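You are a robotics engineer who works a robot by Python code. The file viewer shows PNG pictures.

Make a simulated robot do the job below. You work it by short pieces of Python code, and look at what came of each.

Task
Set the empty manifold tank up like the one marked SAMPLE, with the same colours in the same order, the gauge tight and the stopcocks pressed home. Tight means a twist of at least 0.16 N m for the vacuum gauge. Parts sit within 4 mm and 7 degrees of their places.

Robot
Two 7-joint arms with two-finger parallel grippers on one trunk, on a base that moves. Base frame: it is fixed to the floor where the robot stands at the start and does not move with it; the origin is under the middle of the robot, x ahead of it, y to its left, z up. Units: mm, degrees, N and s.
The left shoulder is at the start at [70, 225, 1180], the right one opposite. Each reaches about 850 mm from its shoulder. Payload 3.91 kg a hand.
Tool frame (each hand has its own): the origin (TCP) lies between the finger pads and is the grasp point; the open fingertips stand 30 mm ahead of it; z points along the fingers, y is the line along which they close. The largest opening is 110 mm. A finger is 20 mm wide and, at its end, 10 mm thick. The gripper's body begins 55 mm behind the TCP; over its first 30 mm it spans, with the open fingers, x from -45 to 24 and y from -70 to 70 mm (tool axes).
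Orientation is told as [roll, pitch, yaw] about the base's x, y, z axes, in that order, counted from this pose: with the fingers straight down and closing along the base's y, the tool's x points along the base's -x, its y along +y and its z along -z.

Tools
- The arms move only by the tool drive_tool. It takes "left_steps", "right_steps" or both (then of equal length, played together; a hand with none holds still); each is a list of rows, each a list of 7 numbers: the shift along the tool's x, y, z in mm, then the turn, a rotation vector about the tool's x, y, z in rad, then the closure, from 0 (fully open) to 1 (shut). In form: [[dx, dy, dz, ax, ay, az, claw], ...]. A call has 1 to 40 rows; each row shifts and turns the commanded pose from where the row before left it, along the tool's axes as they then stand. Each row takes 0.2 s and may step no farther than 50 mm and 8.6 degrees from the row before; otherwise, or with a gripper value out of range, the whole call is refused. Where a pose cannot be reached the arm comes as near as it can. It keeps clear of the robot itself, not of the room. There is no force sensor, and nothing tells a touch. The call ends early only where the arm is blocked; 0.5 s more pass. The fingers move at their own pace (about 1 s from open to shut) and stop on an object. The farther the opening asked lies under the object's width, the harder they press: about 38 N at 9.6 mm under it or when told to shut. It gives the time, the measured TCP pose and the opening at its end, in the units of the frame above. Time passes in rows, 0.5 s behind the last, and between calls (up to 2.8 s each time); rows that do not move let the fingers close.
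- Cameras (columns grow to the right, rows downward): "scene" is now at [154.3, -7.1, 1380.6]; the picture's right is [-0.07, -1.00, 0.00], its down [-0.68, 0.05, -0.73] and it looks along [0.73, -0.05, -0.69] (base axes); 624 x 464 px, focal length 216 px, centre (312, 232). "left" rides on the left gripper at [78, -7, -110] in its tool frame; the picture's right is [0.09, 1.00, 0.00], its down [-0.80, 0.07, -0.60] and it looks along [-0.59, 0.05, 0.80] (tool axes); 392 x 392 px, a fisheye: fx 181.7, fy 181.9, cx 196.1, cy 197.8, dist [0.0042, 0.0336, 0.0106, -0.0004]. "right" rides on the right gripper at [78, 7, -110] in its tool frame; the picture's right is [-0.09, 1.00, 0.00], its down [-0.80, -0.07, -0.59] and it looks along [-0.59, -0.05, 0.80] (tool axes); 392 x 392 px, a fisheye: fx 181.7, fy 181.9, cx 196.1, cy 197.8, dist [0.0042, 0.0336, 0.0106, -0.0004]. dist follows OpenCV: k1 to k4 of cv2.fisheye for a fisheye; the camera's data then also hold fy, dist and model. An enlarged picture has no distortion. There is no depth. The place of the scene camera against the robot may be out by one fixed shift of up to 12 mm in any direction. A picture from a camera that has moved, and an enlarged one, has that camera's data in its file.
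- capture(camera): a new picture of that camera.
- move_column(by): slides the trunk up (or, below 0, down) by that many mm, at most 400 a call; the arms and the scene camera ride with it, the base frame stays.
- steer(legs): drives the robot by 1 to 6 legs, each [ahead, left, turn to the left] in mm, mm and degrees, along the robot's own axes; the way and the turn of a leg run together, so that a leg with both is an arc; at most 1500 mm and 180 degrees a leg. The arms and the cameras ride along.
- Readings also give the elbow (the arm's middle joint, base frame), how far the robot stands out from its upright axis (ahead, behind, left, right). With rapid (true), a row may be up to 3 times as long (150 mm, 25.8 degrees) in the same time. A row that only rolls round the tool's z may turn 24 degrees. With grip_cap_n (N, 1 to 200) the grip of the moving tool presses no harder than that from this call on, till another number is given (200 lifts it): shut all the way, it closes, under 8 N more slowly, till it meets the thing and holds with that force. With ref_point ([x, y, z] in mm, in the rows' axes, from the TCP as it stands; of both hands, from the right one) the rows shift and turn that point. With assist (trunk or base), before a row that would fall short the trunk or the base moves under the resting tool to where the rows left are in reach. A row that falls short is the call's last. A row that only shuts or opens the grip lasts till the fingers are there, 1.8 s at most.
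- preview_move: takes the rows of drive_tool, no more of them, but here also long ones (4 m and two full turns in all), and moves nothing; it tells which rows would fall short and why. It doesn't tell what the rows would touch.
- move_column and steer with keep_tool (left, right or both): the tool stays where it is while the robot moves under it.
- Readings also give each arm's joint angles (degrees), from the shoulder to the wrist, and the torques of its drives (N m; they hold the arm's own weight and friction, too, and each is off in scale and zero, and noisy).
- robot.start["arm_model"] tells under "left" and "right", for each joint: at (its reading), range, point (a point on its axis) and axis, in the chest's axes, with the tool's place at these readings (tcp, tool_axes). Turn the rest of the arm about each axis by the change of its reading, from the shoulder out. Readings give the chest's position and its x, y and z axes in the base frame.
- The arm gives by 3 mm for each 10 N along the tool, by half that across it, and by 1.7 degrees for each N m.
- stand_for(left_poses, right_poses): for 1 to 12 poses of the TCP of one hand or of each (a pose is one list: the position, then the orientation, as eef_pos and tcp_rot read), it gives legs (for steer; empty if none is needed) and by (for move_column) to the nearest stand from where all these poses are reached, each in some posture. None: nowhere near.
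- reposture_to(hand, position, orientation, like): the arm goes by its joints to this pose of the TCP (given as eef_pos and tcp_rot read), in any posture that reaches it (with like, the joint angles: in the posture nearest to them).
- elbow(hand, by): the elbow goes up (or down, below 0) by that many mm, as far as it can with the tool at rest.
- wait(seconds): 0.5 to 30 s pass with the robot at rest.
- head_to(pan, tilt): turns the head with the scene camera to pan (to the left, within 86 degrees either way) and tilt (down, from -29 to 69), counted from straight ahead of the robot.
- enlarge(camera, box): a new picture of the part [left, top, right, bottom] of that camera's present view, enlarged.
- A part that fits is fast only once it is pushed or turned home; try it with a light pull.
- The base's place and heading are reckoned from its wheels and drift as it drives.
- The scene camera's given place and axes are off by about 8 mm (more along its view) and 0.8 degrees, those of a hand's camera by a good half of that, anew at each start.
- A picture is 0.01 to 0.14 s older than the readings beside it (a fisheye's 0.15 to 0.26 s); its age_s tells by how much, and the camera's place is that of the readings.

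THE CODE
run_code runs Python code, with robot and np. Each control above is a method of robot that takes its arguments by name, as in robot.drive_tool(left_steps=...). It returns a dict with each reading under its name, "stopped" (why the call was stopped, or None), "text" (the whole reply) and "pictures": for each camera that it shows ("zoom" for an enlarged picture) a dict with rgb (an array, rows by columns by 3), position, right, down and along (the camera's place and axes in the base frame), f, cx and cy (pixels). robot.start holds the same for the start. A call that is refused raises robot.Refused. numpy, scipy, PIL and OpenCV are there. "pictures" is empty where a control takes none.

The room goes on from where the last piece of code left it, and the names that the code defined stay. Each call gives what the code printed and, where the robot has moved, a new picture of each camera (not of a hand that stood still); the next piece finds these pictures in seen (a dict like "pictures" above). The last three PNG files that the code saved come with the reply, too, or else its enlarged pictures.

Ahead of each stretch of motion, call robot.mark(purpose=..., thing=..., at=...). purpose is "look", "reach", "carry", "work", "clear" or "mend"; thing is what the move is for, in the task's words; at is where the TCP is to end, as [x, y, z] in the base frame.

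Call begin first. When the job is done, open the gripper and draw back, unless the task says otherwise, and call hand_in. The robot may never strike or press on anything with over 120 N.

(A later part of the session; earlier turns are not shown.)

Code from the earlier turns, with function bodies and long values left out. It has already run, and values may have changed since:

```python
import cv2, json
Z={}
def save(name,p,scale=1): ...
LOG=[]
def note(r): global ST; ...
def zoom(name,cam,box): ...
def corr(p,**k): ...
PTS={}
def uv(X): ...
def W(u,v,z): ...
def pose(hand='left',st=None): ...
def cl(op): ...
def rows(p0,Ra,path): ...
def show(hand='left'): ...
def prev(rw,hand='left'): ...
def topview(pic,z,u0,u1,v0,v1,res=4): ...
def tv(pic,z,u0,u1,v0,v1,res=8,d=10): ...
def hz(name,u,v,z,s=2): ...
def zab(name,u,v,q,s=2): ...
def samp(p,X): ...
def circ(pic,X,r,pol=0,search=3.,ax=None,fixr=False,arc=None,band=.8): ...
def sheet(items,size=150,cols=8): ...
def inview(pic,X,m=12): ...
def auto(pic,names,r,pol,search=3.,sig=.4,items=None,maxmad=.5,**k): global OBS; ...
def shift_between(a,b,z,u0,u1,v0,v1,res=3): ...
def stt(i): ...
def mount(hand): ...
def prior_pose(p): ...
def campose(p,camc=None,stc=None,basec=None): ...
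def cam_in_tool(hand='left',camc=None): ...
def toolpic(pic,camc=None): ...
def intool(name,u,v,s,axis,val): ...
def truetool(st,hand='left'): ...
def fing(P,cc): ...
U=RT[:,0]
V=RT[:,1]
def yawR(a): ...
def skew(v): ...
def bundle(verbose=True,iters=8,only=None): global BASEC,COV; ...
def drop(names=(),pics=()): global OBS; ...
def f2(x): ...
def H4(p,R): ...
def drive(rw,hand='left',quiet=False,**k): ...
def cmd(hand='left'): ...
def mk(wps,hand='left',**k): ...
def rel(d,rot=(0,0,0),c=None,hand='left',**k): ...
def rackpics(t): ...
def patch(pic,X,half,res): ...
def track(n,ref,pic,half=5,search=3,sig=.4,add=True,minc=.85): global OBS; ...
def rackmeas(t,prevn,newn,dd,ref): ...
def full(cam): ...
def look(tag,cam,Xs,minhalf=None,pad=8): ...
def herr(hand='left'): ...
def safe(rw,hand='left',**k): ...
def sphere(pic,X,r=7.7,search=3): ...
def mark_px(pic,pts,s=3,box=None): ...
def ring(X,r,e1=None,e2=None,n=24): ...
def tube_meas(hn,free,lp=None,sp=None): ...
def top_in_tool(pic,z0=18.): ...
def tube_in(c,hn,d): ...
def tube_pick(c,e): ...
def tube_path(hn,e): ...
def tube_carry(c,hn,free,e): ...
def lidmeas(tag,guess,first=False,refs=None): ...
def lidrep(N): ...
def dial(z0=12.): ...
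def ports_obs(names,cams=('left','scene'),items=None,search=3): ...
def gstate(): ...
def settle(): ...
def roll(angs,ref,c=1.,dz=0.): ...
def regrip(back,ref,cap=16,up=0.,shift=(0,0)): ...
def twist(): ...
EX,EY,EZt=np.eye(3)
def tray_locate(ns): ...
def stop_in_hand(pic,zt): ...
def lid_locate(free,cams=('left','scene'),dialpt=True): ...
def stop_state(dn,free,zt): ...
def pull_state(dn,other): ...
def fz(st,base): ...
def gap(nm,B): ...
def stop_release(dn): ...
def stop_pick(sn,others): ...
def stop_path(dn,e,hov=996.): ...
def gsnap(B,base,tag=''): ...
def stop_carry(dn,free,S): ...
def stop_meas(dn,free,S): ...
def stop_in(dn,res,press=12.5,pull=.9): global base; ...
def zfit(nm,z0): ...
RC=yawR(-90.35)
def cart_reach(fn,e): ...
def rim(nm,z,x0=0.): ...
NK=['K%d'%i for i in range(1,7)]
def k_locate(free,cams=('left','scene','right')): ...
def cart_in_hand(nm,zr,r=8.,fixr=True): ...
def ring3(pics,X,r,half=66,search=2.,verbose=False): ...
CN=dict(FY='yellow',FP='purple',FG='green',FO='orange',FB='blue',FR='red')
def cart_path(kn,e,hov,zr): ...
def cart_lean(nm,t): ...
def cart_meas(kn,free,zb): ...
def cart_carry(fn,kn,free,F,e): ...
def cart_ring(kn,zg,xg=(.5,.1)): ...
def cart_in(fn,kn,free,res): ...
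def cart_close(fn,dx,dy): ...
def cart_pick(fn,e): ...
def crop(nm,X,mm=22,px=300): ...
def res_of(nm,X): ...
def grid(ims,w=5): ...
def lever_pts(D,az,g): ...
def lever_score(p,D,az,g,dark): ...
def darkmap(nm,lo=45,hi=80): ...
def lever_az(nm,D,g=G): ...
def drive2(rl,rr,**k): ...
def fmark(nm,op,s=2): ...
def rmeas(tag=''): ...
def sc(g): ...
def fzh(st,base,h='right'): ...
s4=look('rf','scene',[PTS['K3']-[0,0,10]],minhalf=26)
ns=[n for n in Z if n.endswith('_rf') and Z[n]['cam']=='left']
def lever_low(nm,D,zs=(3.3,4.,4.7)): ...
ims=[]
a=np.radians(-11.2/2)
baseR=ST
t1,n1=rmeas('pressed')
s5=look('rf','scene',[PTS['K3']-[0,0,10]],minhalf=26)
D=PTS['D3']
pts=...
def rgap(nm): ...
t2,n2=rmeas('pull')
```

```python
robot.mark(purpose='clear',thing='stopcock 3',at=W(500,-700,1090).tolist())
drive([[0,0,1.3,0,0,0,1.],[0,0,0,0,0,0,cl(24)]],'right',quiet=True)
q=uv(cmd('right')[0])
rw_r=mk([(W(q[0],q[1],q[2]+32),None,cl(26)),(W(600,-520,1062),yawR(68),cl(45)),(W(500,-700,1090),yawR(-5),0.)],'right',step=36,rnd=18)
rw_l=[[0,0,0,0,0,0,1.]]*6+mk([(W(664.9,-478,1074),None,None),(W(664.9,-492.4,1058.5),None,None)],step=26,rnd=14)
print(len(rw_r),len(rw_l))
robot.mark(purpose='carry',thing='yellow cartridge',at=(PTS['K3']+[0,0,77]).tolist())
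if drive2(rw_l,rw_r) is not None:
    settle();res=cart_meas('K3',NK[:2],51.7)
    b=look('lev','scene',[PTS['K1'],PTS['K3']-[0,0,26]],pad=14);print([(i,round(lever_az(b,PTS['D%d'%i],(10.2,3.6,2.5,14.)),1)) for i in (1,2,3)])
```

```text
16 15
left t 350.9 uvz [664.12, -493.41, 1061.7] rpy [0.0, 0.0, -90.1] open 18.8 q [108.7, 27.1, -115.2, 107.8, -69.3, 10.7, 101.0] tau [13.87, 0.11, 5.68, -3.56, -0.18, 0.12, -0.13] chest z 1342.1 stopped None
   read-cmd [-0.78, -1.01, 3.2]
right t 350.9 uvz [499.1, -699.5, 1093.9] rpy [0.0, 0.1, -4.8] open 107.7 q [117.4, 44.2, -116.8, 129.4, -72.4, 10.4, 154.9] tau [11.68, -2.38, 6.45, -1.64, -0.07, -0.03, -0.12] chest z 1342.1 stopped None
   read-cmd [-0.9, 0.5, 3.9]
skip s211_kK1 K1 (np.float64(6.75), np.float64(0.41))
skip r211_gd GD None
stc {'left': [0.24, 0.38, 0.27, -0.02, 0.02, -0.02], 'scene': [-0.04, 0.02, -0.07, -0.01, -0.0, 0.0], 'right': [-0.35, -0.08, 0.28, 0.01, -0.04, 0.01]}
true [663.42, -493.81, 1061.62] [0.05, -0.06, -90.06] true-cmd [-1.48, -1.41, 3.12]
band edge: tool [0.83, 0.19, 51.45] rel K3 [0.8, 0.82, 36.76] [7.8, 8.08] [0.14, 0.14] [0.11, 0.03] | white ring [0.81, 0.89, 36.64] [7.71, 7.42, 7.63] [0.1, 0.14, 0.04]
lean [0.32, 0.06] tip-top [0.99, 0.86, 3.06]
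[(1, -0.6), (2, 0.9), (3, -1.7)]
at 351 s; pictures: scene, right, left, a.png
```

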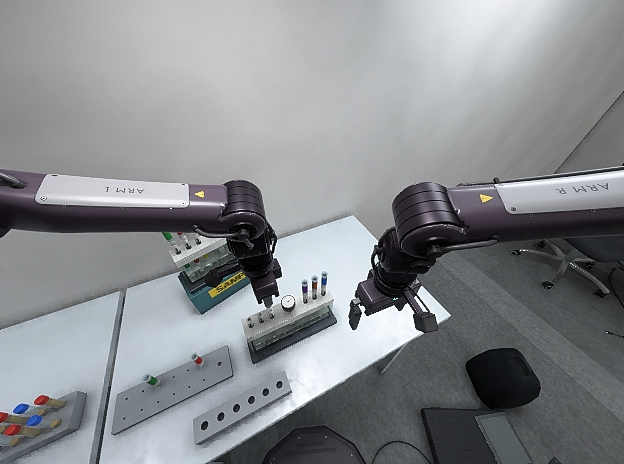

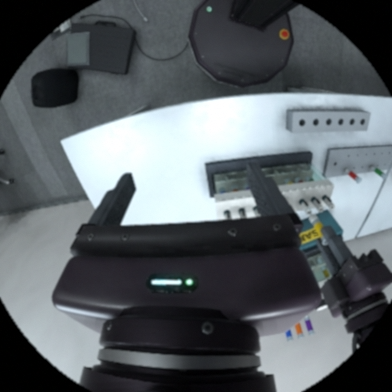

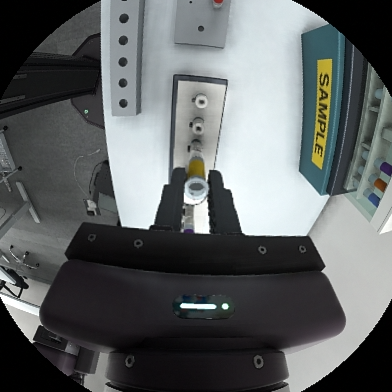

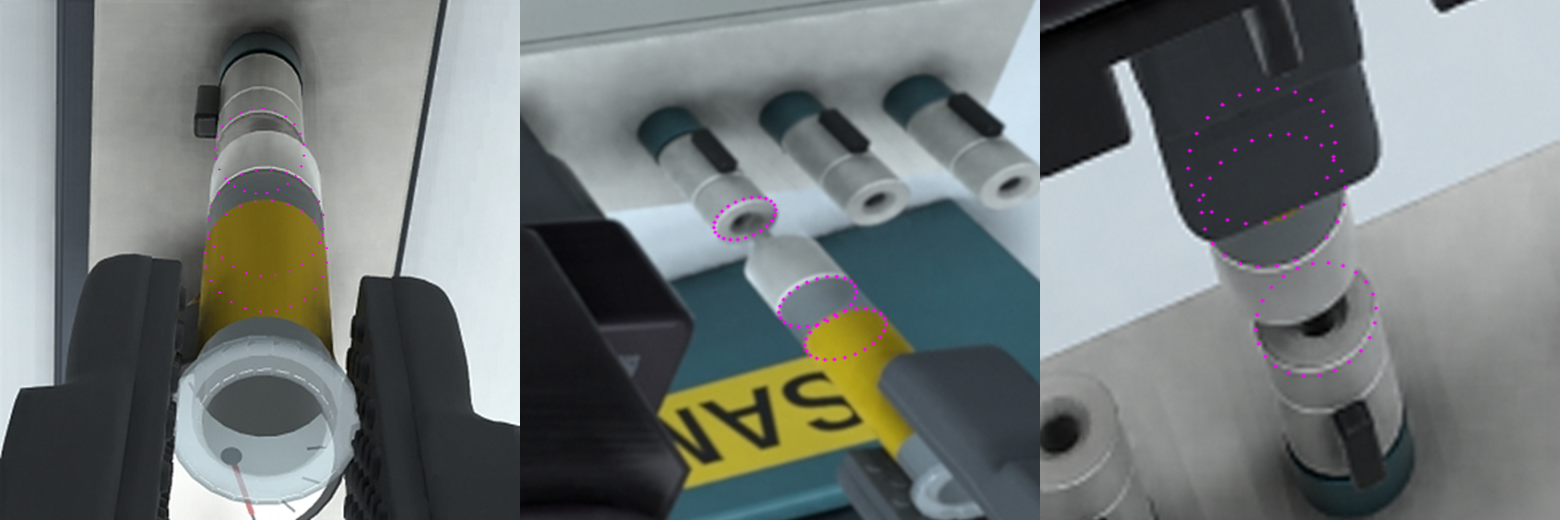

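```python
ok=cart_in('FY','K3',NK[:2],res);print(ok)
```

```text
left t 353.7 uvz [661.81, -497.01, 1051.0] rpy [0.0, 0.0, -90.1] open 18.8 q [107.2, 26.5, -115.5, 107.2, -68.7, 9.3, 101.1] tau [13.49, 0.81, 5.28, -2.54, -0.34, 0.15, -0.03] chest z 1341.9 stopped None
   read-cmd [-2.11, -3.75, 4.41] [-0.0, 0.0, 0.25]
[-1.01, 1.03, -1.2] [-0.51, 0.88, -0.71]
skip l213_kK1 K2 (np.float64(6.75), np.float64(0.41))
skip s213_kK1 K1 (np.float64(6.75), np.float64(0.43))
skip r213_gd GD None
stc {'left': [-0.51, -0.03, -0.26, -0.0, 0.02, -0.07], 'scene': [-0.03, -0.04, -0.01, 0.0, -0.0, 0.01], 'right': [-0.3, -0.09, 0.26, 0.01, -0.04, 0.0]}
true [661.85, -495.94, 1051.05] [0.1, -0.07, -90.09] true-cmd [-2.06, -2.68, 4.46]
band edge: tool [1.31, 0.28, 51.65] rel K3 [-0.65, -0.83, 25.99] [7.86, 8.02] [0.09, 0.09] [0.07, 0.06] | white ring [-0.52, -0.59, 25.87] [7.75, 7.41, 7.68] [0.11, 0.14, 0.09]
True
at 355 s; pictures: scene, left, a.png
```

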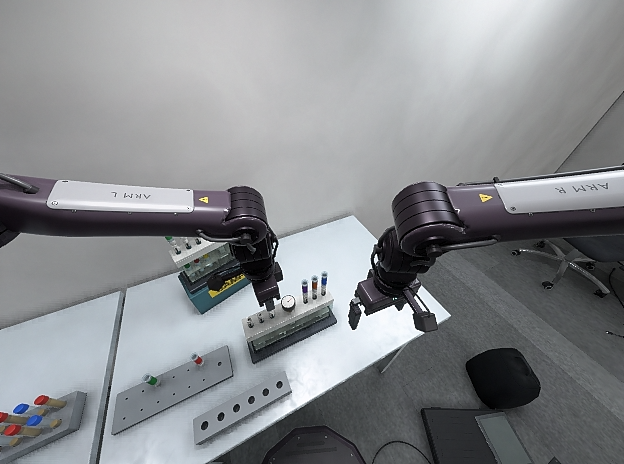

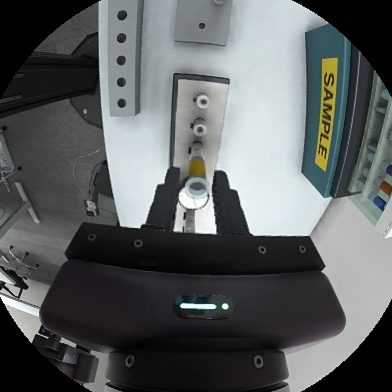

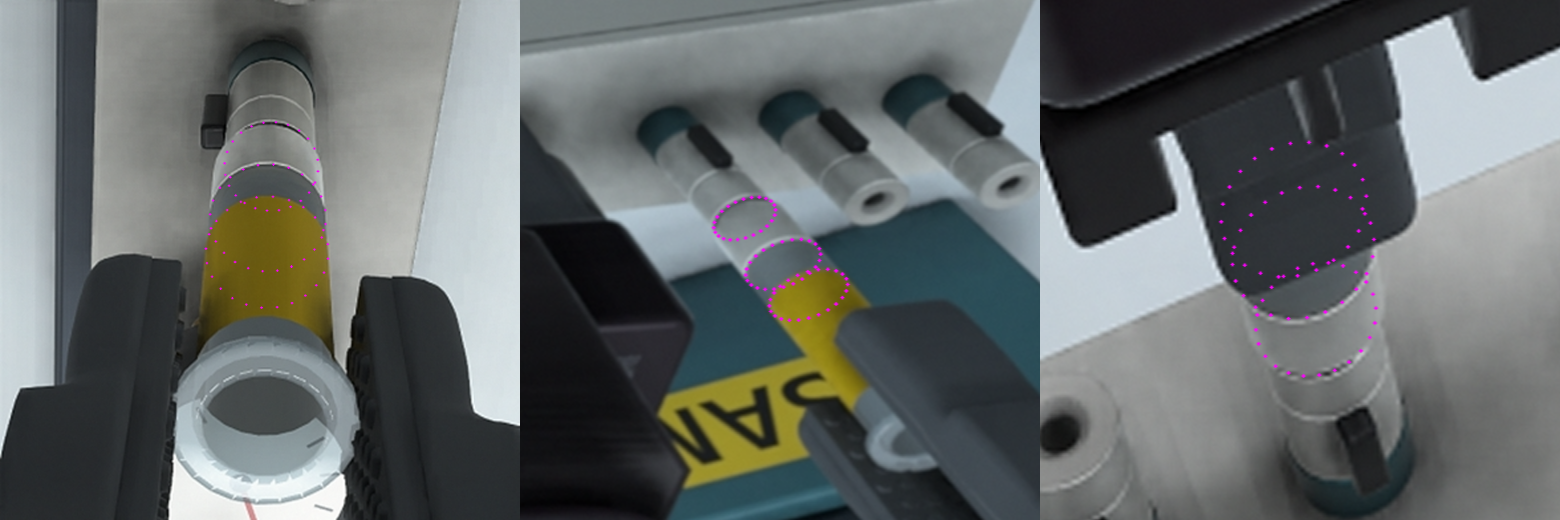

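```python
b=look('lev','scene',[PTS['K1'],PTS['K3']-[0,0,26]],pad=14);print([(i,round(lever_az(b,PTS['D%d'%i],(10.2,3.6,2.5,14.)),1)) for i in (1,2,3)])
c=look('lev2','scene',[PTS['K4'],PTS['K6']-[0,0,26]],pad=14);print([(i,round(lever_az(c,PTS['D%d'%i],(10.2,3.6,2.5,14.)),1)) for i in (4,5,6)])
def levpic(n,i,px=390):
    D=PTS['D%d'%i];pts=[D+9.8*(-np.cos(np.radians(x))*U+np.sin(np.radians(x))*V)+[0,0,2.] for x in (-20,-10,0,10,20)]+ring(D-[0,0,10],7)
    return cv2.resize(mark_px(n,pts,6,(D+W(-4,0,4),int(res_of(n,D)*6*26))),(px,px))
save('a',np.hstack([levpic('s211_lev',3),levpic(b,3),levpic(b,2),levpic(b,1)]))
```

```text
[(1, -0.7), (2, 0.5), (3, -2.3)]
[(4, -0.9), (5, -0.4), (6, -0.6)]
at 355 s; pictures: a.png
```

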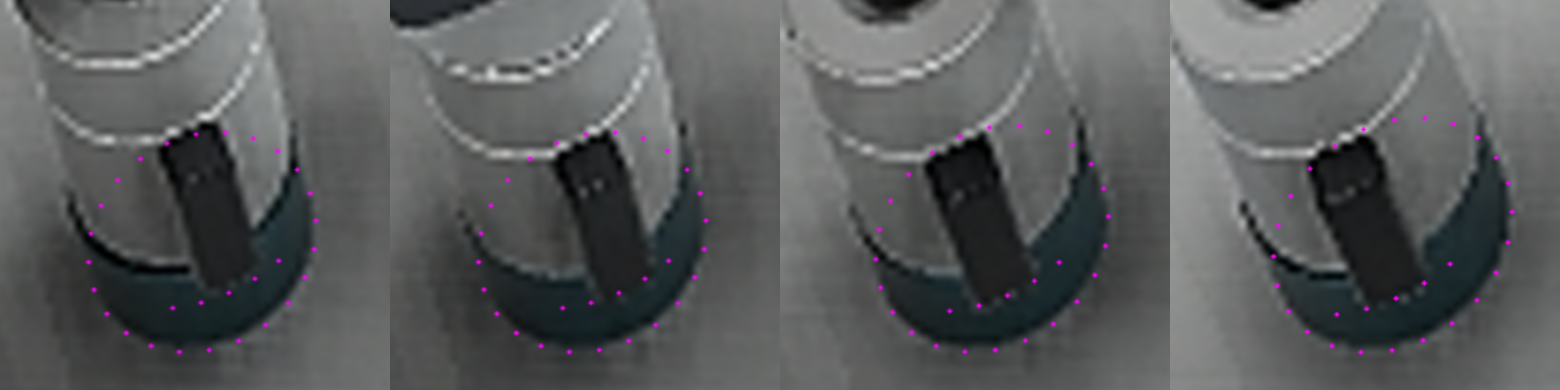

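```python
def prof(nm,D,r,zs,half=40):
    p=corr(nm);az=np.degrees(np.arctan2(*uv(p['position']-D)[[1,0]]));an=az+np.arange(-half-25,half+26,3.)
    an=np.array([a for a in an if abs((a%360)-180)>30]);an=np.radians(an);Dn=np.cos(an)[:,None]*U+np.sin(an)[:,None]*V
    return np.array([samp(p,D+[0,0,z]+r*Dn)[0].mean(0) for z in zs])
def heights(nm,i):
    D=PTS['D%d'%i];zs=np.arange(-13,22,.1)
    g=prof(nm,D,6.75,zs).mean(1);g7=prof(nm,D,7.,zs).mean(1)
    def pk(y,lo,hi):
        m=(zs>lo)&(zs<hi);w=np.clip(y[m]-.5*y[m].max(),0,None);return float((w*zs[m]).sum()/w.sum())
    foot=pk(-np.gradient(g7),-12.5,-7.5);sh=pk(np.gradient(g),-2.5,3.5)
    from scipy.ndimage import gaussian_filter1d as gf
    seam=pk(g-gf(g,15),13.,20.)
    return round(foot,2),round(sh-foot-10,2),round(seam-foot-10,2)
k=len(LOG)-1
rr=look('lev','right',[PTS['K1'],PTS['K3']-[0,0,26]],pad=10);ll=look('lev','left',[PTS['K1'],PTS['K3']-[0,0,26]],pad=14)
for n,ids in (('s196_lev',(1,2,3)),('s211_lev',(1,2,3)),(b,(1,2,3)),(c,(4,5,6)),('r211_t',(1,2,3)),('r213_t',(1,2,3)),(rr,(1,2,3)),('r162_t',(4,5,6)),('r189_t',(4,5,6)),('l196_in',(3,)),('l211_in',(3,)),('l213_in',(3,)),(ll,(2,3))):
    print(n,[(i,heights(n,i)) for i in ids if inview(n,PTS['D%d'%i],25)])
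save('a',np.hstack([Z['r211_t']['rgb'],Z[rr]['rgb']]),2)
```

```text
s196_lev [(1, (-9.27, -0.23, 15.52)), (2, (-9.24, -0.54, 15.46)), (3, (-9.27, -0.53, 15.48))]
s211_lev [(1, (-9.34, -0.22, 15.88)), (2, (-9.32, -0.55, 15.38)), (3, (-9.33, 0.59, 16.72))]
s214_lev [(1, (-9.41, -0.12, 15.89)), (2, (-9.25, -0.61, 15.31)), (3, (-9.33, -0.86, 15.05))]
s214_lev2 [(4, (-9.47, -0.42, 15.74)), (5, (-9.54, -0.5, 15.76)), (6, (-9.58, -0.5, 15.82))]
r211_t [(1, (-9.82, -0.45, 15.35)), (2, (-9.75, -0.15, 15.57)), (3, (-9.62, 0.85, 16.58))]
r213_t [(1, (-10.0, -0.43, 15.39)), (2, (-9.91, -0.15, 15.58)), (3, (-9.76, -0.43, 15.24))]
r214_lev [(1, (-9.54, -0.39, 15.21)), (2, (-9.47, -0.06, 15.48)), (3, (-9.26, -0.21, 15.29))]
r162_t [(4, (-9.53, -0.22, 15.56)), (5, (-9.49, -0.27, 15.56)), (6, (-9.34, -0.26, 15.43))]
r189_t [(4, (-9.72, -0.21, 15.52)), (5, (-9.67, -0.41, 15.49))]
l196_in [(3, (-9.17, -0.8, 15.09))]
l211_in [(3, (-8.92, 0.53, 16.47))]
l213_in [(3, (-8.98, -0.84, 14.85))]
l214_lev [(2, (-12.35, -0.03, 15.47)), (3, (-11.9, -0.43, 15.16))]
at 355 s; pictures: a.png
```

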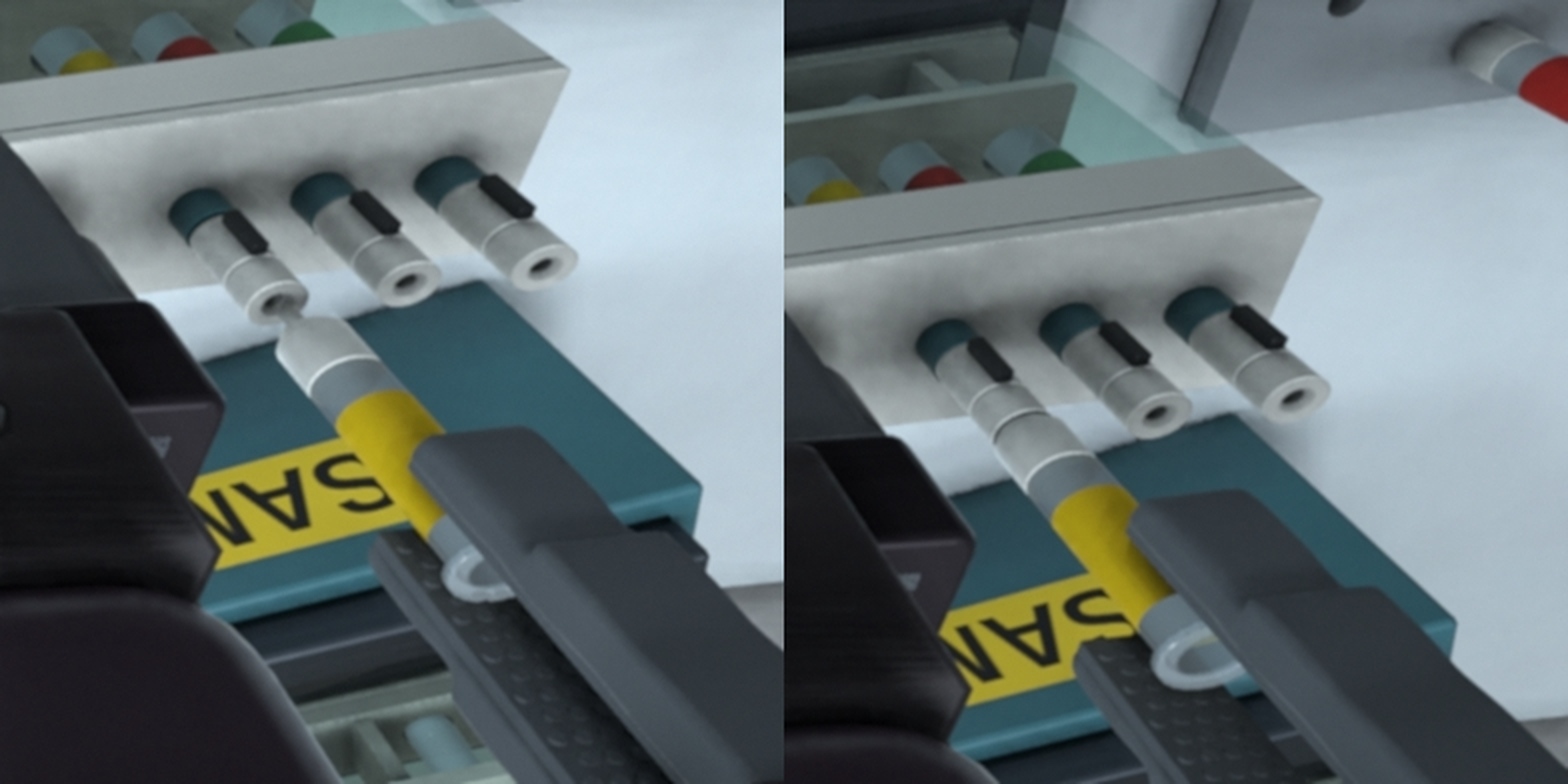

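```python
k=len(LOG)-1;nm='l%d_in'%k;zoom(nm,'left',[163,136,229,202]);k_locate(NK[:2]);d,t=cart_ring('K3',50.5,(1.5,.5))
P,R=truetool(k);off=uv(PTS['D3']-P);print('axis-hand',f2(off))
robot.mark(purpose='mend',thing='stopcock 3, press home through its cartridge',at=(PTS['K3']+[0,0,77]).tolist())
p,R=cmd()
drive(rows(p,R,[(p+W(off[0]*.8,off[1]*.7,0),R,cl(26)),(p+W(off[0]*.8,off[1]*.7,0),R,1.)]),grip_cap_n=38);settle();base=ST
k_locate(NK[:2]);d,t=cart_ring('K3',t[2],(.5,.2))
if 17<ST['left_opening']<20 and np.hypot(*d[:2])<1.2:
    drive([[0,0,z,0,0,0,1.] for z in (3,3.5,3.5,2,1)]);settle()
    print(fz(ST,base),fz(LOG[-2],base));k_locate(NK[:2]);d2,t2=cart_ring('K3',t[2],t[:2]);print(heights('r%d_t'%(len(LOG)-1),3))
```

```text
skip l214_kK1 K1 (np.float64(6.75), np.float64(0.51))
skip r214_gd GD None
stc {'left': [0.02, 0.75, -0.02, -0.04, -0.02, 0.03], 'scene': [-0.03, 0.01, 0.03, -0.0, -0.0, 0.01], 'right': [-0.16, 0.14, 0.08, -0.01, -0.01, 0.02]}
true [662.17, -495.15, 1050.54] [-0.02, -0.15, -90.06] true-cmd [-1.75, -1.89, 3.95]
band edge: tool [1.39, 0.62, 51.15] rel K3 [-0.1, -0.04, 25.99] [7.8, 8.14] [0.15, 0.15] [0.12, 0.05] | white ring [-0.11, -0.03, 25.95] [7.64, 7.44] [0.16, 0.16]
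axis-hand [0.86, 1.29, -103.42]
left t 355.8 uvz [662.99, -494.36, 1050.2] rpy [-0.1, 0.1, -90.0] open 18.7 q [107.1, 26.7, -115.6, 107.1, -68.6, 9.3, 100.8] tau [13.98, 0.94, 5.78, -2.65, -0.21, 0.06, -0.07] chest z 1342.1 stopped None
   read-cmd [-1.61, -2.0, 3.61] [0.1, 0.1, 0.35]
skip s216_kK1 K1 (np.float64(6.75), np.float64(0.43))
skip r216_gd GD None
stc {'left': [0.28, 0.41, 0.16, -0.03, 0.01, 0.01], 'scene': [-0.03, 0.01, -0.0, -0.0, -0.0, 0.01], 'right': [-0.15, 0.18, 0.1, -0.01, -0.01, 0.02]}
true [662.91, -494.65, 1049.7] [-0.06, -0.09, -90.02] true-cmd [-1.69, -2.29, 3.11]
band edge: tool [1.58, 0.1, 50.23] rel K3 [0.1, 0.7, 26.08] [7.82, 8.17] [0.04, 0.04] [0.12, 0.05] | white ring [0.14, 0.64, 26.0] [7.66, 7.46, 7.72] [0.09, 0.04, 0.08]
left t 357.5 uvz [664.3, -496.72, 1049.8] rpy [0.4, -0.3, -90.0] open 18.7 q [107.0, 26.2, -116.4, 106.3, -67.7, 9.0, 100.5] tau [3.89, -1.09, -1.86, -2.0, 0.29, -0.07, -0.16] chest z 1345.0 stopped None
   read-cmd [-0.3, -4.36, 16.21] [-0.3, -0.4, 0.35]
[1.07, -1.98, -28.43] [0.91, -2.21, -29.06]
skip l218_kK1 K1 (np.float64(6.75), np.float64(0.53))
skip l218_kK1 K2 (np.float64(6.75), np.float64(0.45))
skip s218_kK1 K1 (np.float64(6.75), np.float64(0.47))
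skip r218_gd GD None
stc {'left': [0.51, -0.41, 0.01, 0.02, 0.03, 0.0], 'scene': [-0.03, 0.02, -0.01, -0.0, -0.0, 0.01], 'right': [0.31, 0.01, -0.26, -0.0, 0.04, 0.01]}
true [663.91, -495.91, 1050.21] [0.24, -0.31, -90.12] true-cmd [-0.69, -3.55, 16.62]
band edge: tool [1.83, -0.51, 51.04] rel K3 [0.77, -0.5, 25.77] [7.94, 8.05] [0.2, 0.2] [0.08, 0.04] | white ring [0.67, -0.32, 25.68] [7.76, 7.46, 7.71] [0.26, 0.21, 0.05]
(-9.74, -0.29, 15.35)
at 358 s; pictures: scene, left, a.png
```

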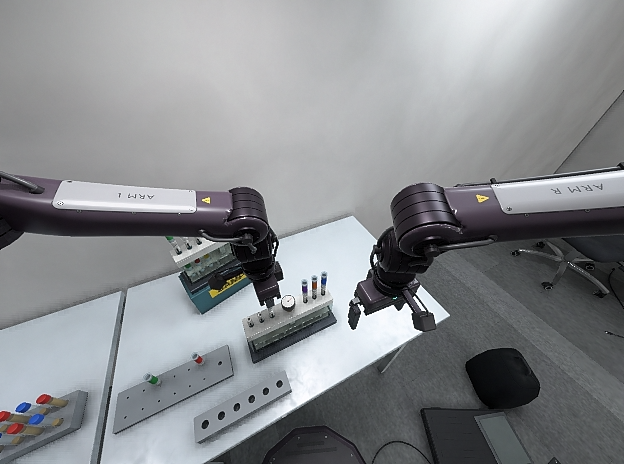

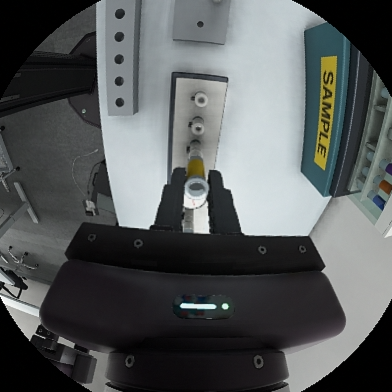

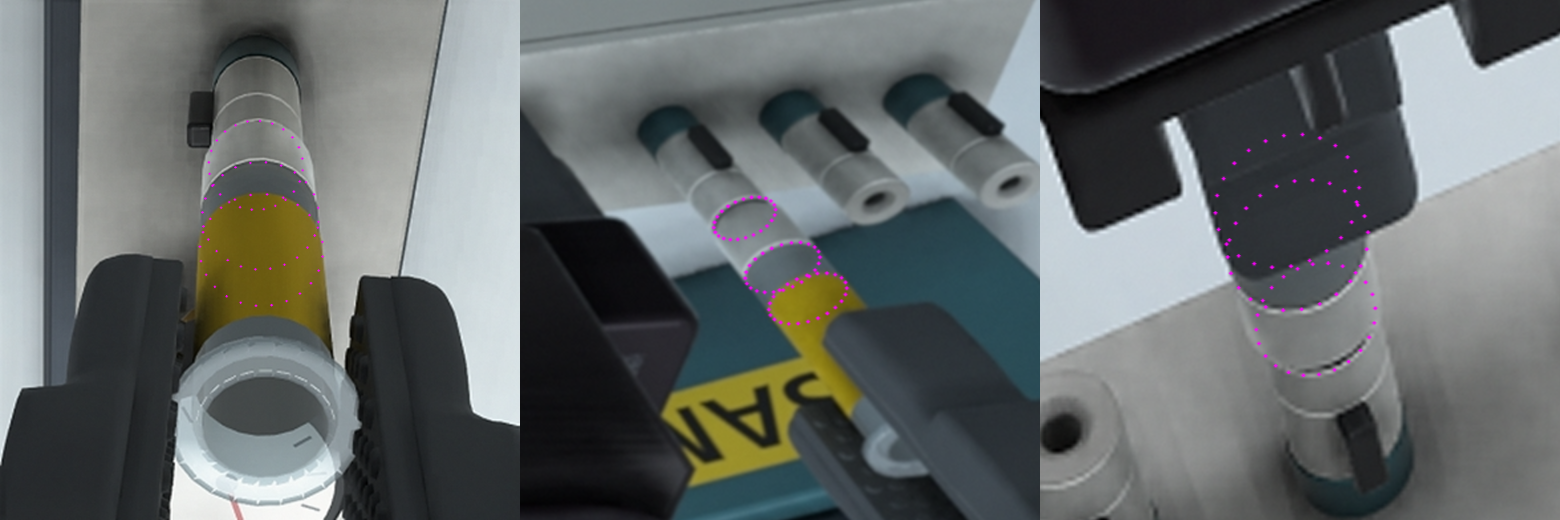

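```python
drive([[0,0,z,0,0,0,1.] for z in (-4.5,-4.5,-2.3)]+[[0,0,0,0,0,0,1.]],quiet=True)
robot.mark(purpose='clear',thing='yellow cartridge',at=(PTS['K3']+W(0,28,83)).tolist())
drive([[0,0,0,0,0,0,cl(32)]],quiet=True)
F=cart_pick('FR',np.array([-1.2,-1.6,2.2]))
rr=look('lev','right',[PTS['K1'],PTS['K3']-[0,0,26]],pad=10);print([(i,heights(rr,i)) for i in (1,2,3)])
b=look('lev','scene',[PTS['K1'],PTS['K3']-[0,0,26]],pad=14);print([(i,heights(b,i),round(lever_az(b,PTS['D%d'%i],(10.2,3.6,2.5,14.)),1)) for i in (1,2,3)])
```

```text
left t 363.0 uvz [676.53, -268.91, 894.0] rpy [-0.3, 0.1, -90.1] open 38.1 q [86.3, 64.2, -123.8, 109.7, -55.0, -13.3, 63.7] tau [9.52, 0.63, 4.55, -0.45, -0.29, 0.17, -0.05] chest z 1342.4 stopped None
   read-cmd [-2.14, -2.21, 5.2] [0.1, 0.3, 0.25]
by map [0.37, 1.75, 14.24] seen [0.12, 1.6, 15.04] 10.48 1.05
[(1, (-9.09, -0.56, 15.2)), (2, (-8.97, -0.38, 15.38)), (3, (-8.87, -0.44, 15.32))]
[(1, (-9.72, -0.3, 15.8), -0.5), (2, (-9.57, -0.68, 15.67), 0.2), (3, (-9.62, -0.41, 15.64), -4.1)]
at 364 s; pictures: scene, left, a.png
```

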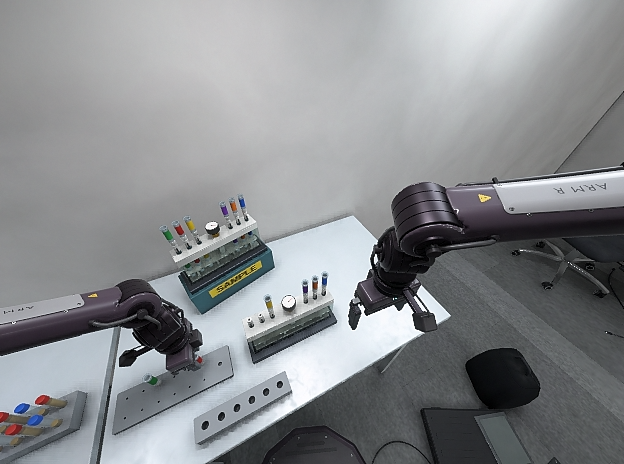

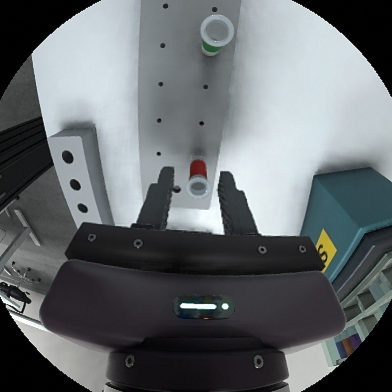

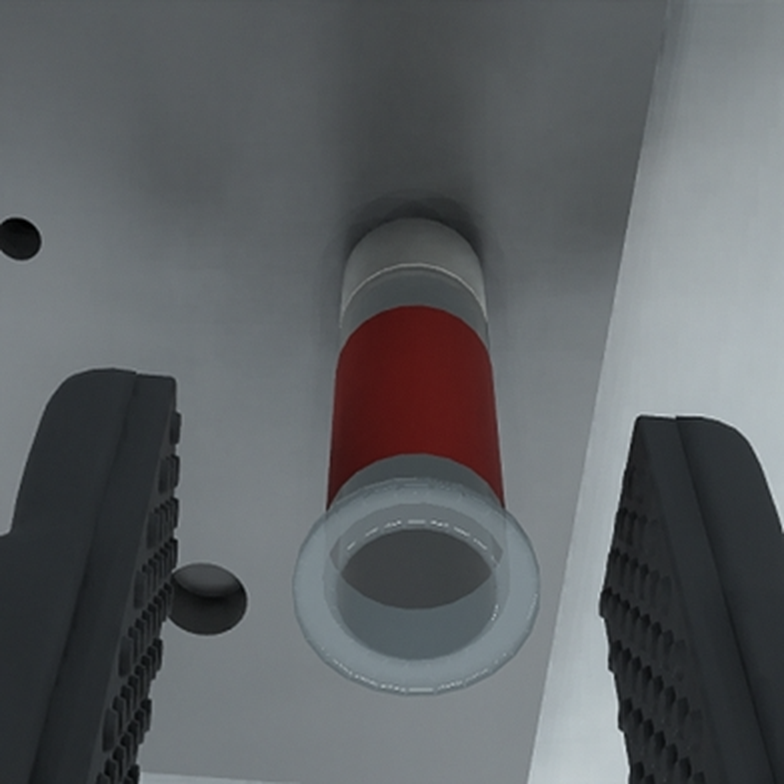

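```python
F=cart_close('FR',0.,1.4)
```

```text
left t 364.8 uvz [677.68, -268.19, 895.0] rpy [-0.2, -0.1, -90.1] open 18.5 q [86.2, 64.3, -123.7, 109.6, -54.9, -13.2, 63.5] tau [8.75, 0.14, 4.47, 0.04, -0.1, 0.25, -0.02] chest z 1342.5 stopped None
   read-cmd [-2.39, -1.48, 6.2] [-0.1, 0.2, 0.25]
by map [0.23, 0.88, 14.7] held [0.11, 0.06, 15.5] 10.39 18.6
at 365 s; pictures: scene, left, a.png
```

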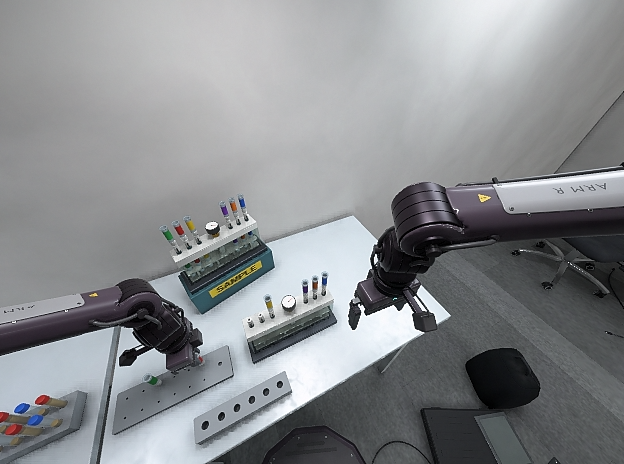

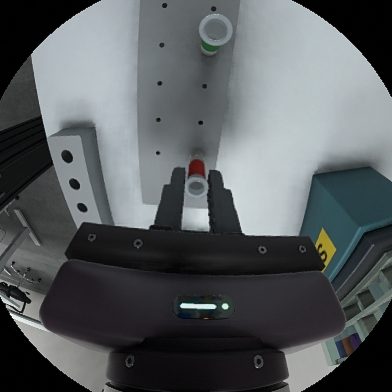

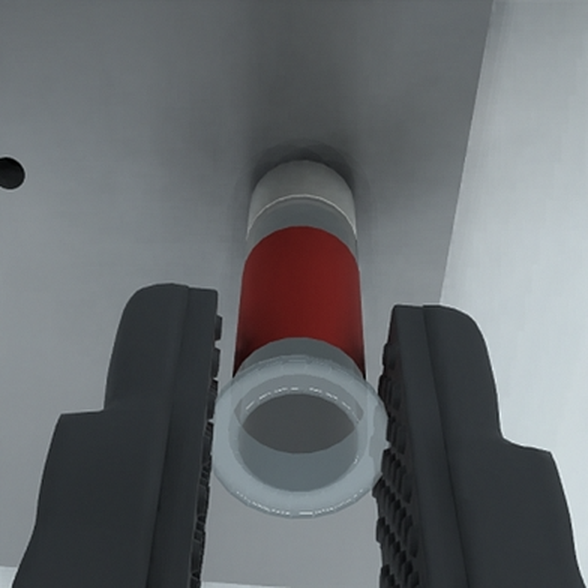

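```python
res=cart_carry('FR','K2',NK[:1],F,(-1.8,-1.8,3.4))
```

```text
left t 368.8 uvz [663.35, -465.17, 1064.7] rpy [-0.2, 0.0, -90.1] open 18.6 q [109.8, 32.5, -116.3, 112.2, -69.5, 9.6, 99.5] tau [13.07, 0.47, 5.6, -2.86, -0.06, 0.02, -0.08] chest z 1342.6 stopped None
   read-cmd [-1.39, -3.02, 4.39] [0.0, 0.2, 0.25]
skip r226_kK1 K1 (np.float64(6.75), np.float64(0.54))
skip r226_gd GD None
stc {'left': [-0.05, 0.01, 0.24, 0.0, -0.01, 0.01], 'scene': [-0.03, 0.0, 0.05, 0.0, -0.0, 0.0], 'right': [0.0, 0.0, 0.0, 0.0, 0.0, 0.0]}
true [663.09, -464.75, 1063.55] [-0.17, -0.08, -90.16] true-cmd [-1.65, -2.61, 3.25]
band edge: tool [-0.21, 0.39, 55.09] rel K2 [0.32, -1.21, 35.36] [7.89, 7.67] [0.04, 0.04] [0.1, 0.04] | white ring [0.66, -1.09, 35.19] [7.76, 7.69, 7.8] [0.31, 0.27, 0.41]
lean [0.35, 0.09] tip-top [0.53, -1.15, 1.66]
at 369 s; pictures: scene, left, a.png
```

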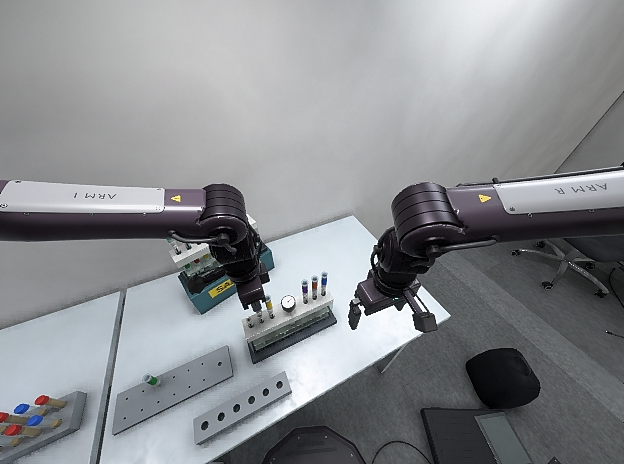

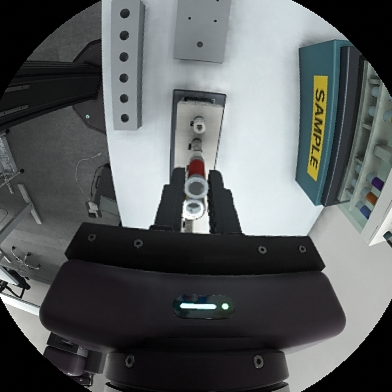

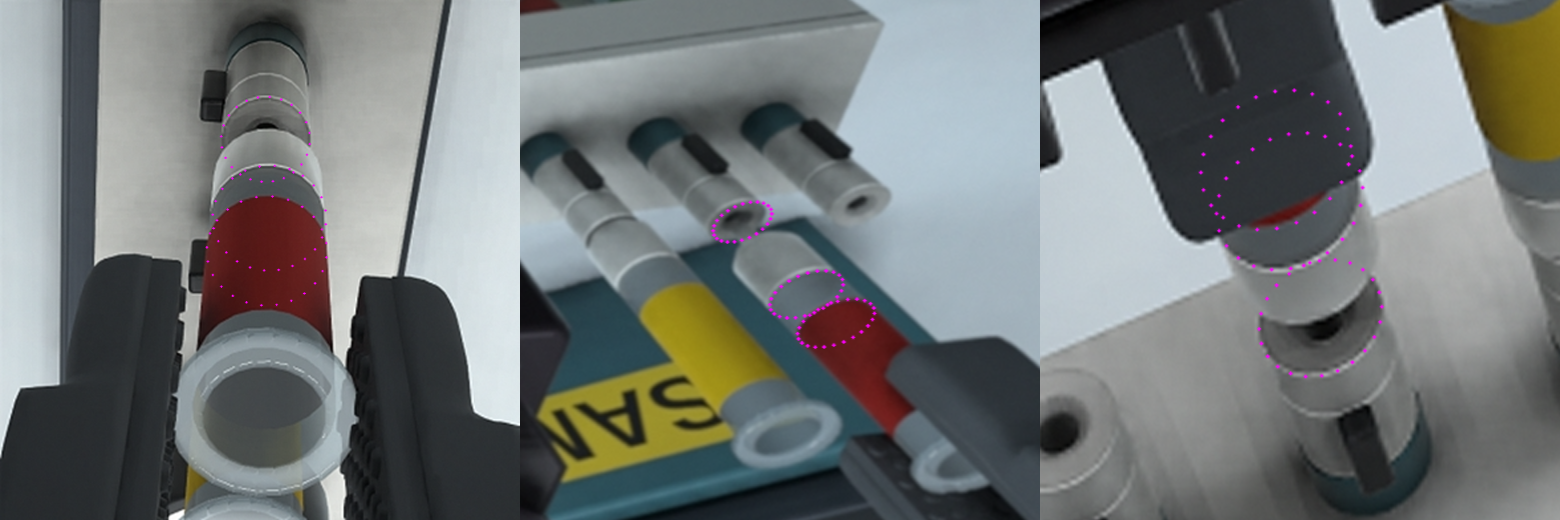

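```python
tip,d,t=res
res=(np.array([.45,-.85,2.2]),d+[0,0,.6],t-[0,0,.6])
ok=cart_in('FR','K2',NK[:1],res);print(ok)
```

```text
left t 371.6 uvz [663.52, -463.4, 1053.4] rpy [-0.1, -0.2, -90.2] open 18.6 q [108.4, 32.6, -116.7, 112.0, -68.8, 8.2, 99.2] tau [13.43, 0.65, 5.0, -2.35, -0.5, 0.11, -0.06] chest z 1342.4 stopped None
   read-cmd [-0.76, -2.11, 4.2] [-0.2, 0.1, 0.15]
[-0.5, 1.78, -1.68] [0.03, 1.42, -0.12]
skip r228_kK1 K1 (np.float64(6.75), np.float64(0.43))
skip r228_gd GD None
stc {'left': [0.46, 0.13, 0.3, -0.0, 0.03, -0.0], 'scene': [-0.02, 0.04, 0.09, -0.0, -0.0, -0.0], 'right': [0.0, 0.0, 0.0, 0.0, 0.0, 0.0]}
true [662.66, -463.87, 1053.43] [-0.14, -0.22, -90.18] true-cmd [-1.63, -2.58, 4.23]
band edge: tool [-0.01, 0.35, 55.1] rel K2 [-0.11, -0.27, 25.24] [7.9, 7.64] [0.01, 0.01] [0.09, 0.06] | white ring [0.24, -0.09, 25.1] [7.76, 7.52, 7.79] [0.32, 0.3, 0.47]
False
at 372 s; pictures: scene, left, a.png
```

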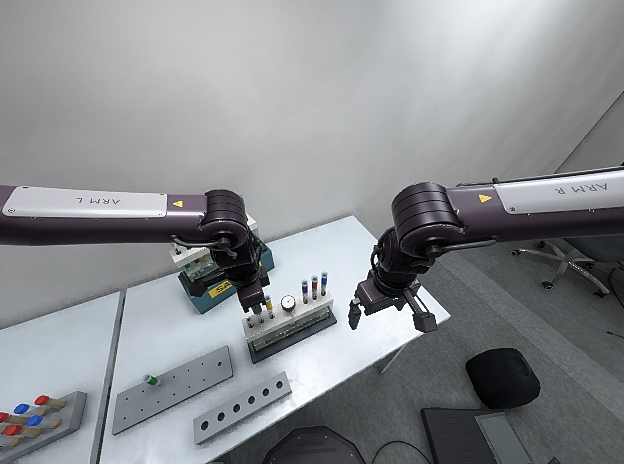

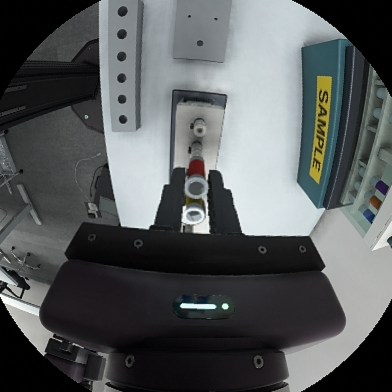

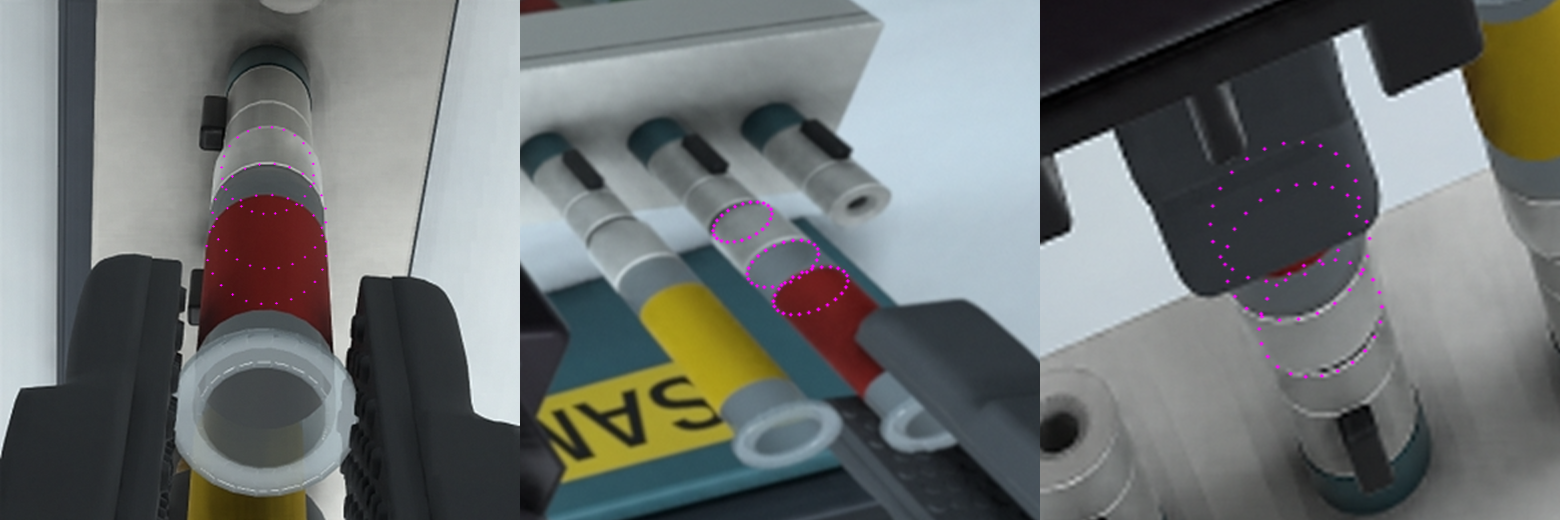

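```python
robot.mark(purpose='clear',thing='red cartridge',at=(PTS['K2']+W(0,28,83)).tolist())
drive([[0,0,0,0,0,0,cl(32)]],quiet=True)
def cart_pick(fn,e):
    t=uv(PTS[fn]);g=np.r_[t[:2],891.]-e;q=uv(cmd()[0])
    robot.mark(purpose='reach',thing=CN[fn]+' cartridge',at=W(t[0],t[1],891.).tolist())
    wp=[(W(q[0],q[1]+36,q[2]+4),None,cl(32)),(W(g[0],g[1],935),RC,cl(40)),(W(*g),RC,cl(38))]
    if safe(mk(wp,step=40,rnd=20)) is None:return None
    settle();k=len(LOG)-1;zoom('l%d_in'%k,'left',[158,132,234,208])
    P,R=truetool(k);m=R.T@(PTS[fn]-P);c=rim('l%d_in'%k,m[2]+.8);print('by map',f2(m),'seen',f2(c['X']),round(c['r'],2),round(c['mad'],2))
    x=c['X']
    if abs(x[1])>4.5 or abs(x[0])>4 or abs(c['r']-10.35)>.4 or abs(x[1]-m[1])>1.5:save('a',Z['l%d_in'%k]['rgb'],2);return None
    on=abs(x[1])>.9 or abs(x[0])>2
    return cart_close(fn,float(x[0])*.7*on,float(x[1])*.9*on)
F=cart_pick('FG',np.array([-3.,-1.8,3.6]))
```

```text
left t 376.6 uvz [678.04, -153.04, 890.7] rpy [-0.2, 0.1, -89.8] open 37.6 q [89.6, 83.1, -127.8, 107.9, -53.2, -11.1, 43.4] tau [6.08, 0.1, 4.71, -0.2, -0.19, -0.02, -0.05] chest z 1340.9 stopped None
   read-cmd [-2.5, -0.59, 3.3] [0.1, 0.2, 0.55]
by map [-1.11, -0.06, 11.07] seen [-0.84, -0.4, 11.87] 10.42 0.88
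left t 378.5 uvz [678.86, -153.16, 890.0] rpy [-0.1, -0.2, -90.0] open 18.8 q [89.5, 83.2, -127.7, 107.9, -53.0, -10.9, 43.1] tau [6.31, 1.09, 4.31, 0.3, -0.14, 0.04, -0.13] chest z 1340.9 stopped None
   read-cmd [-1.69, -0.71, 2.6] [-0.2, 0.1, 0.35]
by map [-1.16, -1.14, 11.32] held [-0.48, -0.14, 12.12] 10.51 18.8
at 379 s; pictures: scene, left, a.png
```

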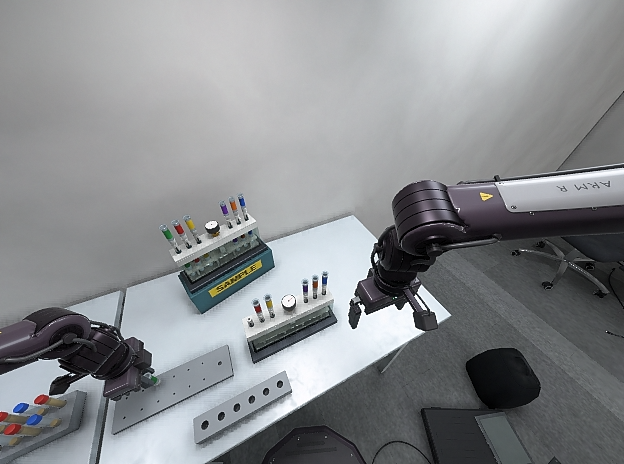

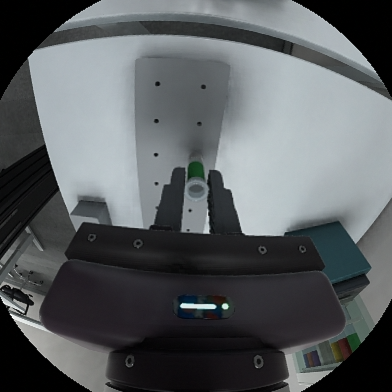

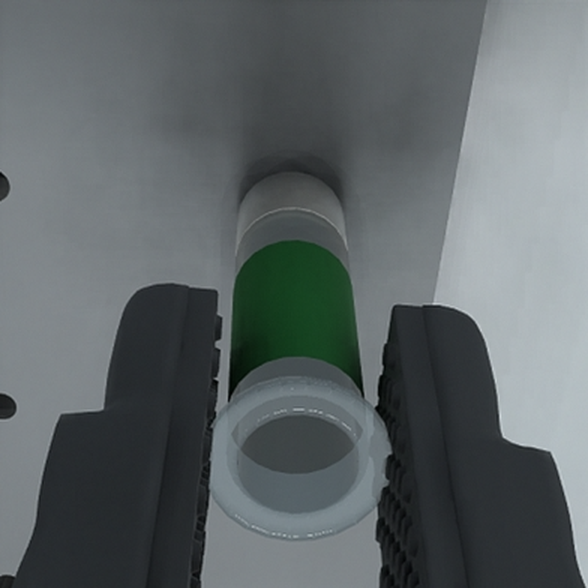

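```python
def rel_meas(k,i,zg,xg=(0,0)):
    nm,r2,r3='l%d_in'%k,'r%d_t'%k,'s%d_t'%k;P,R=truetool(k)
    X,rs,e,m=ring3([nm,r2],P+R@np.r_[xg,zg],7.9)
    Sm,rs2,e2,m2=ring3([nm,r2],PTS['D%d'%i]+[0,0,16.],6.75,half=50,search=1.5)
    Sh,rs3,e3,m3=ring3([nm,r2],PTS['D%d'%i],6.75,half=50,search=1.5)
    print(k,'band-seam',f2(uv(X-Sm)-[0,0,10]),'band-shoulder',f2(uv(X-Sh)-[0,0,26]),e,e2,e3,f2(m),f2(m2),f2(m3));return uv(X-Sm)-[0,0,10],uv(X-Sh)-[0,0,26],R.T@(X-P)
rel_meas(228,2,54.5);rel_meas(213,3,51.6,(1.3,.3));rel_meas(226,2,54.5)
robot.mark(purpose='carry',thing='green cartridge',at=(PTS['K1']+[0,0,77]).tolist())
q=uv(cmd()[0]);K1=uv(PTS['K1']);t=np.r_[K1[:2],K1[2]+4+F[2]+71.6]-np.array([-1.7,-2.5,3.3])-[F[1],F[0],0]
safe(mk([(W(q[0],q[1],925),None,None),(W(t[0],t[1]+48,1070),None,None),(W(t[0],t[1]+8,1070),None,None),(W(*t),None,None)],step=34,rnd=16));settle()
res=cart_meas('K1',[],F[2]+37.9);rm=rel_meas(len(LOG)-1,1,res[2][2],res[2][:2])
```

```text
228 band-seam [-0.34, 0.55, 27.26] band-shoulder [-0.33, 0.24, 26.4] [0.01, 0.01] [0.15, 0.15] [0.09, 0.09] [0.09, 0.06] [0.16, 0.32] [0.05, 0.07]
213 band-seam [-0.57, -0.47, 27.08] band-shoulder [-0.84, -0.65, 26.31] [0.08, 0.08] [0.09, 0.09] [0.14, 0.14] [0.07, 0.06] [0.12, 0.22] [0.08, 0.09]
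226 band-seam [0.44, -1.02, 36.5] band-shoulder [0.04, -0.63, 36.57] [0.05, 0.05] [0.3, 0.3] [0.18, 0.18] [0.1, 0.04] [0.17, 0.11] [0.06, 0.1]
left t 382.1 uvz [663.29, -433.54, 1061.6] rpy [-0.1, -0.3, -89.8] open 18.8 q [110.5, 38.5, -117.5, 116.3, -70.0, 7.9, 97.6] tau [12.82, 0.18, 5.66, -2.18, -0.07, -0.01, -0.16] chest z 1343.7 stopped None
   read-cmd [-1.93, -2.41, 4.34] [-0.3, 0.1, 0.55]
skip r235_gd GD None
stc {'left': [-0.11, 0.34, -0.06, -0.02, -0.01, 0.0], 'scene': [-0.03, 0.03, -0.01, -0.0, -0.0, 0.0], 'right': [0.0, 0.0, 0.0, 0.0, 0.0, 0.0]}
true [663.19, -434.28, 1061.64] [-0.09, -0.26, -90.01] true-cmd [-2.04, -3.14, 4.38]
band edge: tool [0.19, -0.41, 49.35] rel K1 [-0.68, -0.2, 39.45] [7.89, 8.41] [0.24, 0.24] [0.1, 0.1] | white ring [-0.84, -0.34, 39.21] [7.68, 8.04, 7.85] [0.27, 0.45, 0.19]
lean [-0.95, -0.44] tip-top [-1.24, -0.46, 5.75]
235 band-seam [-1.0, 0.04, 39.63] band-shoulder [-1.07, -0.1, 38.78] [0.24, 0.24] [0.15, 0.15] [0.25, 0.25] [0.1, 0.1] [0.13, 0.14] [0.05, 0.05]
at 383 s; pictures: scene, left, a.png
```

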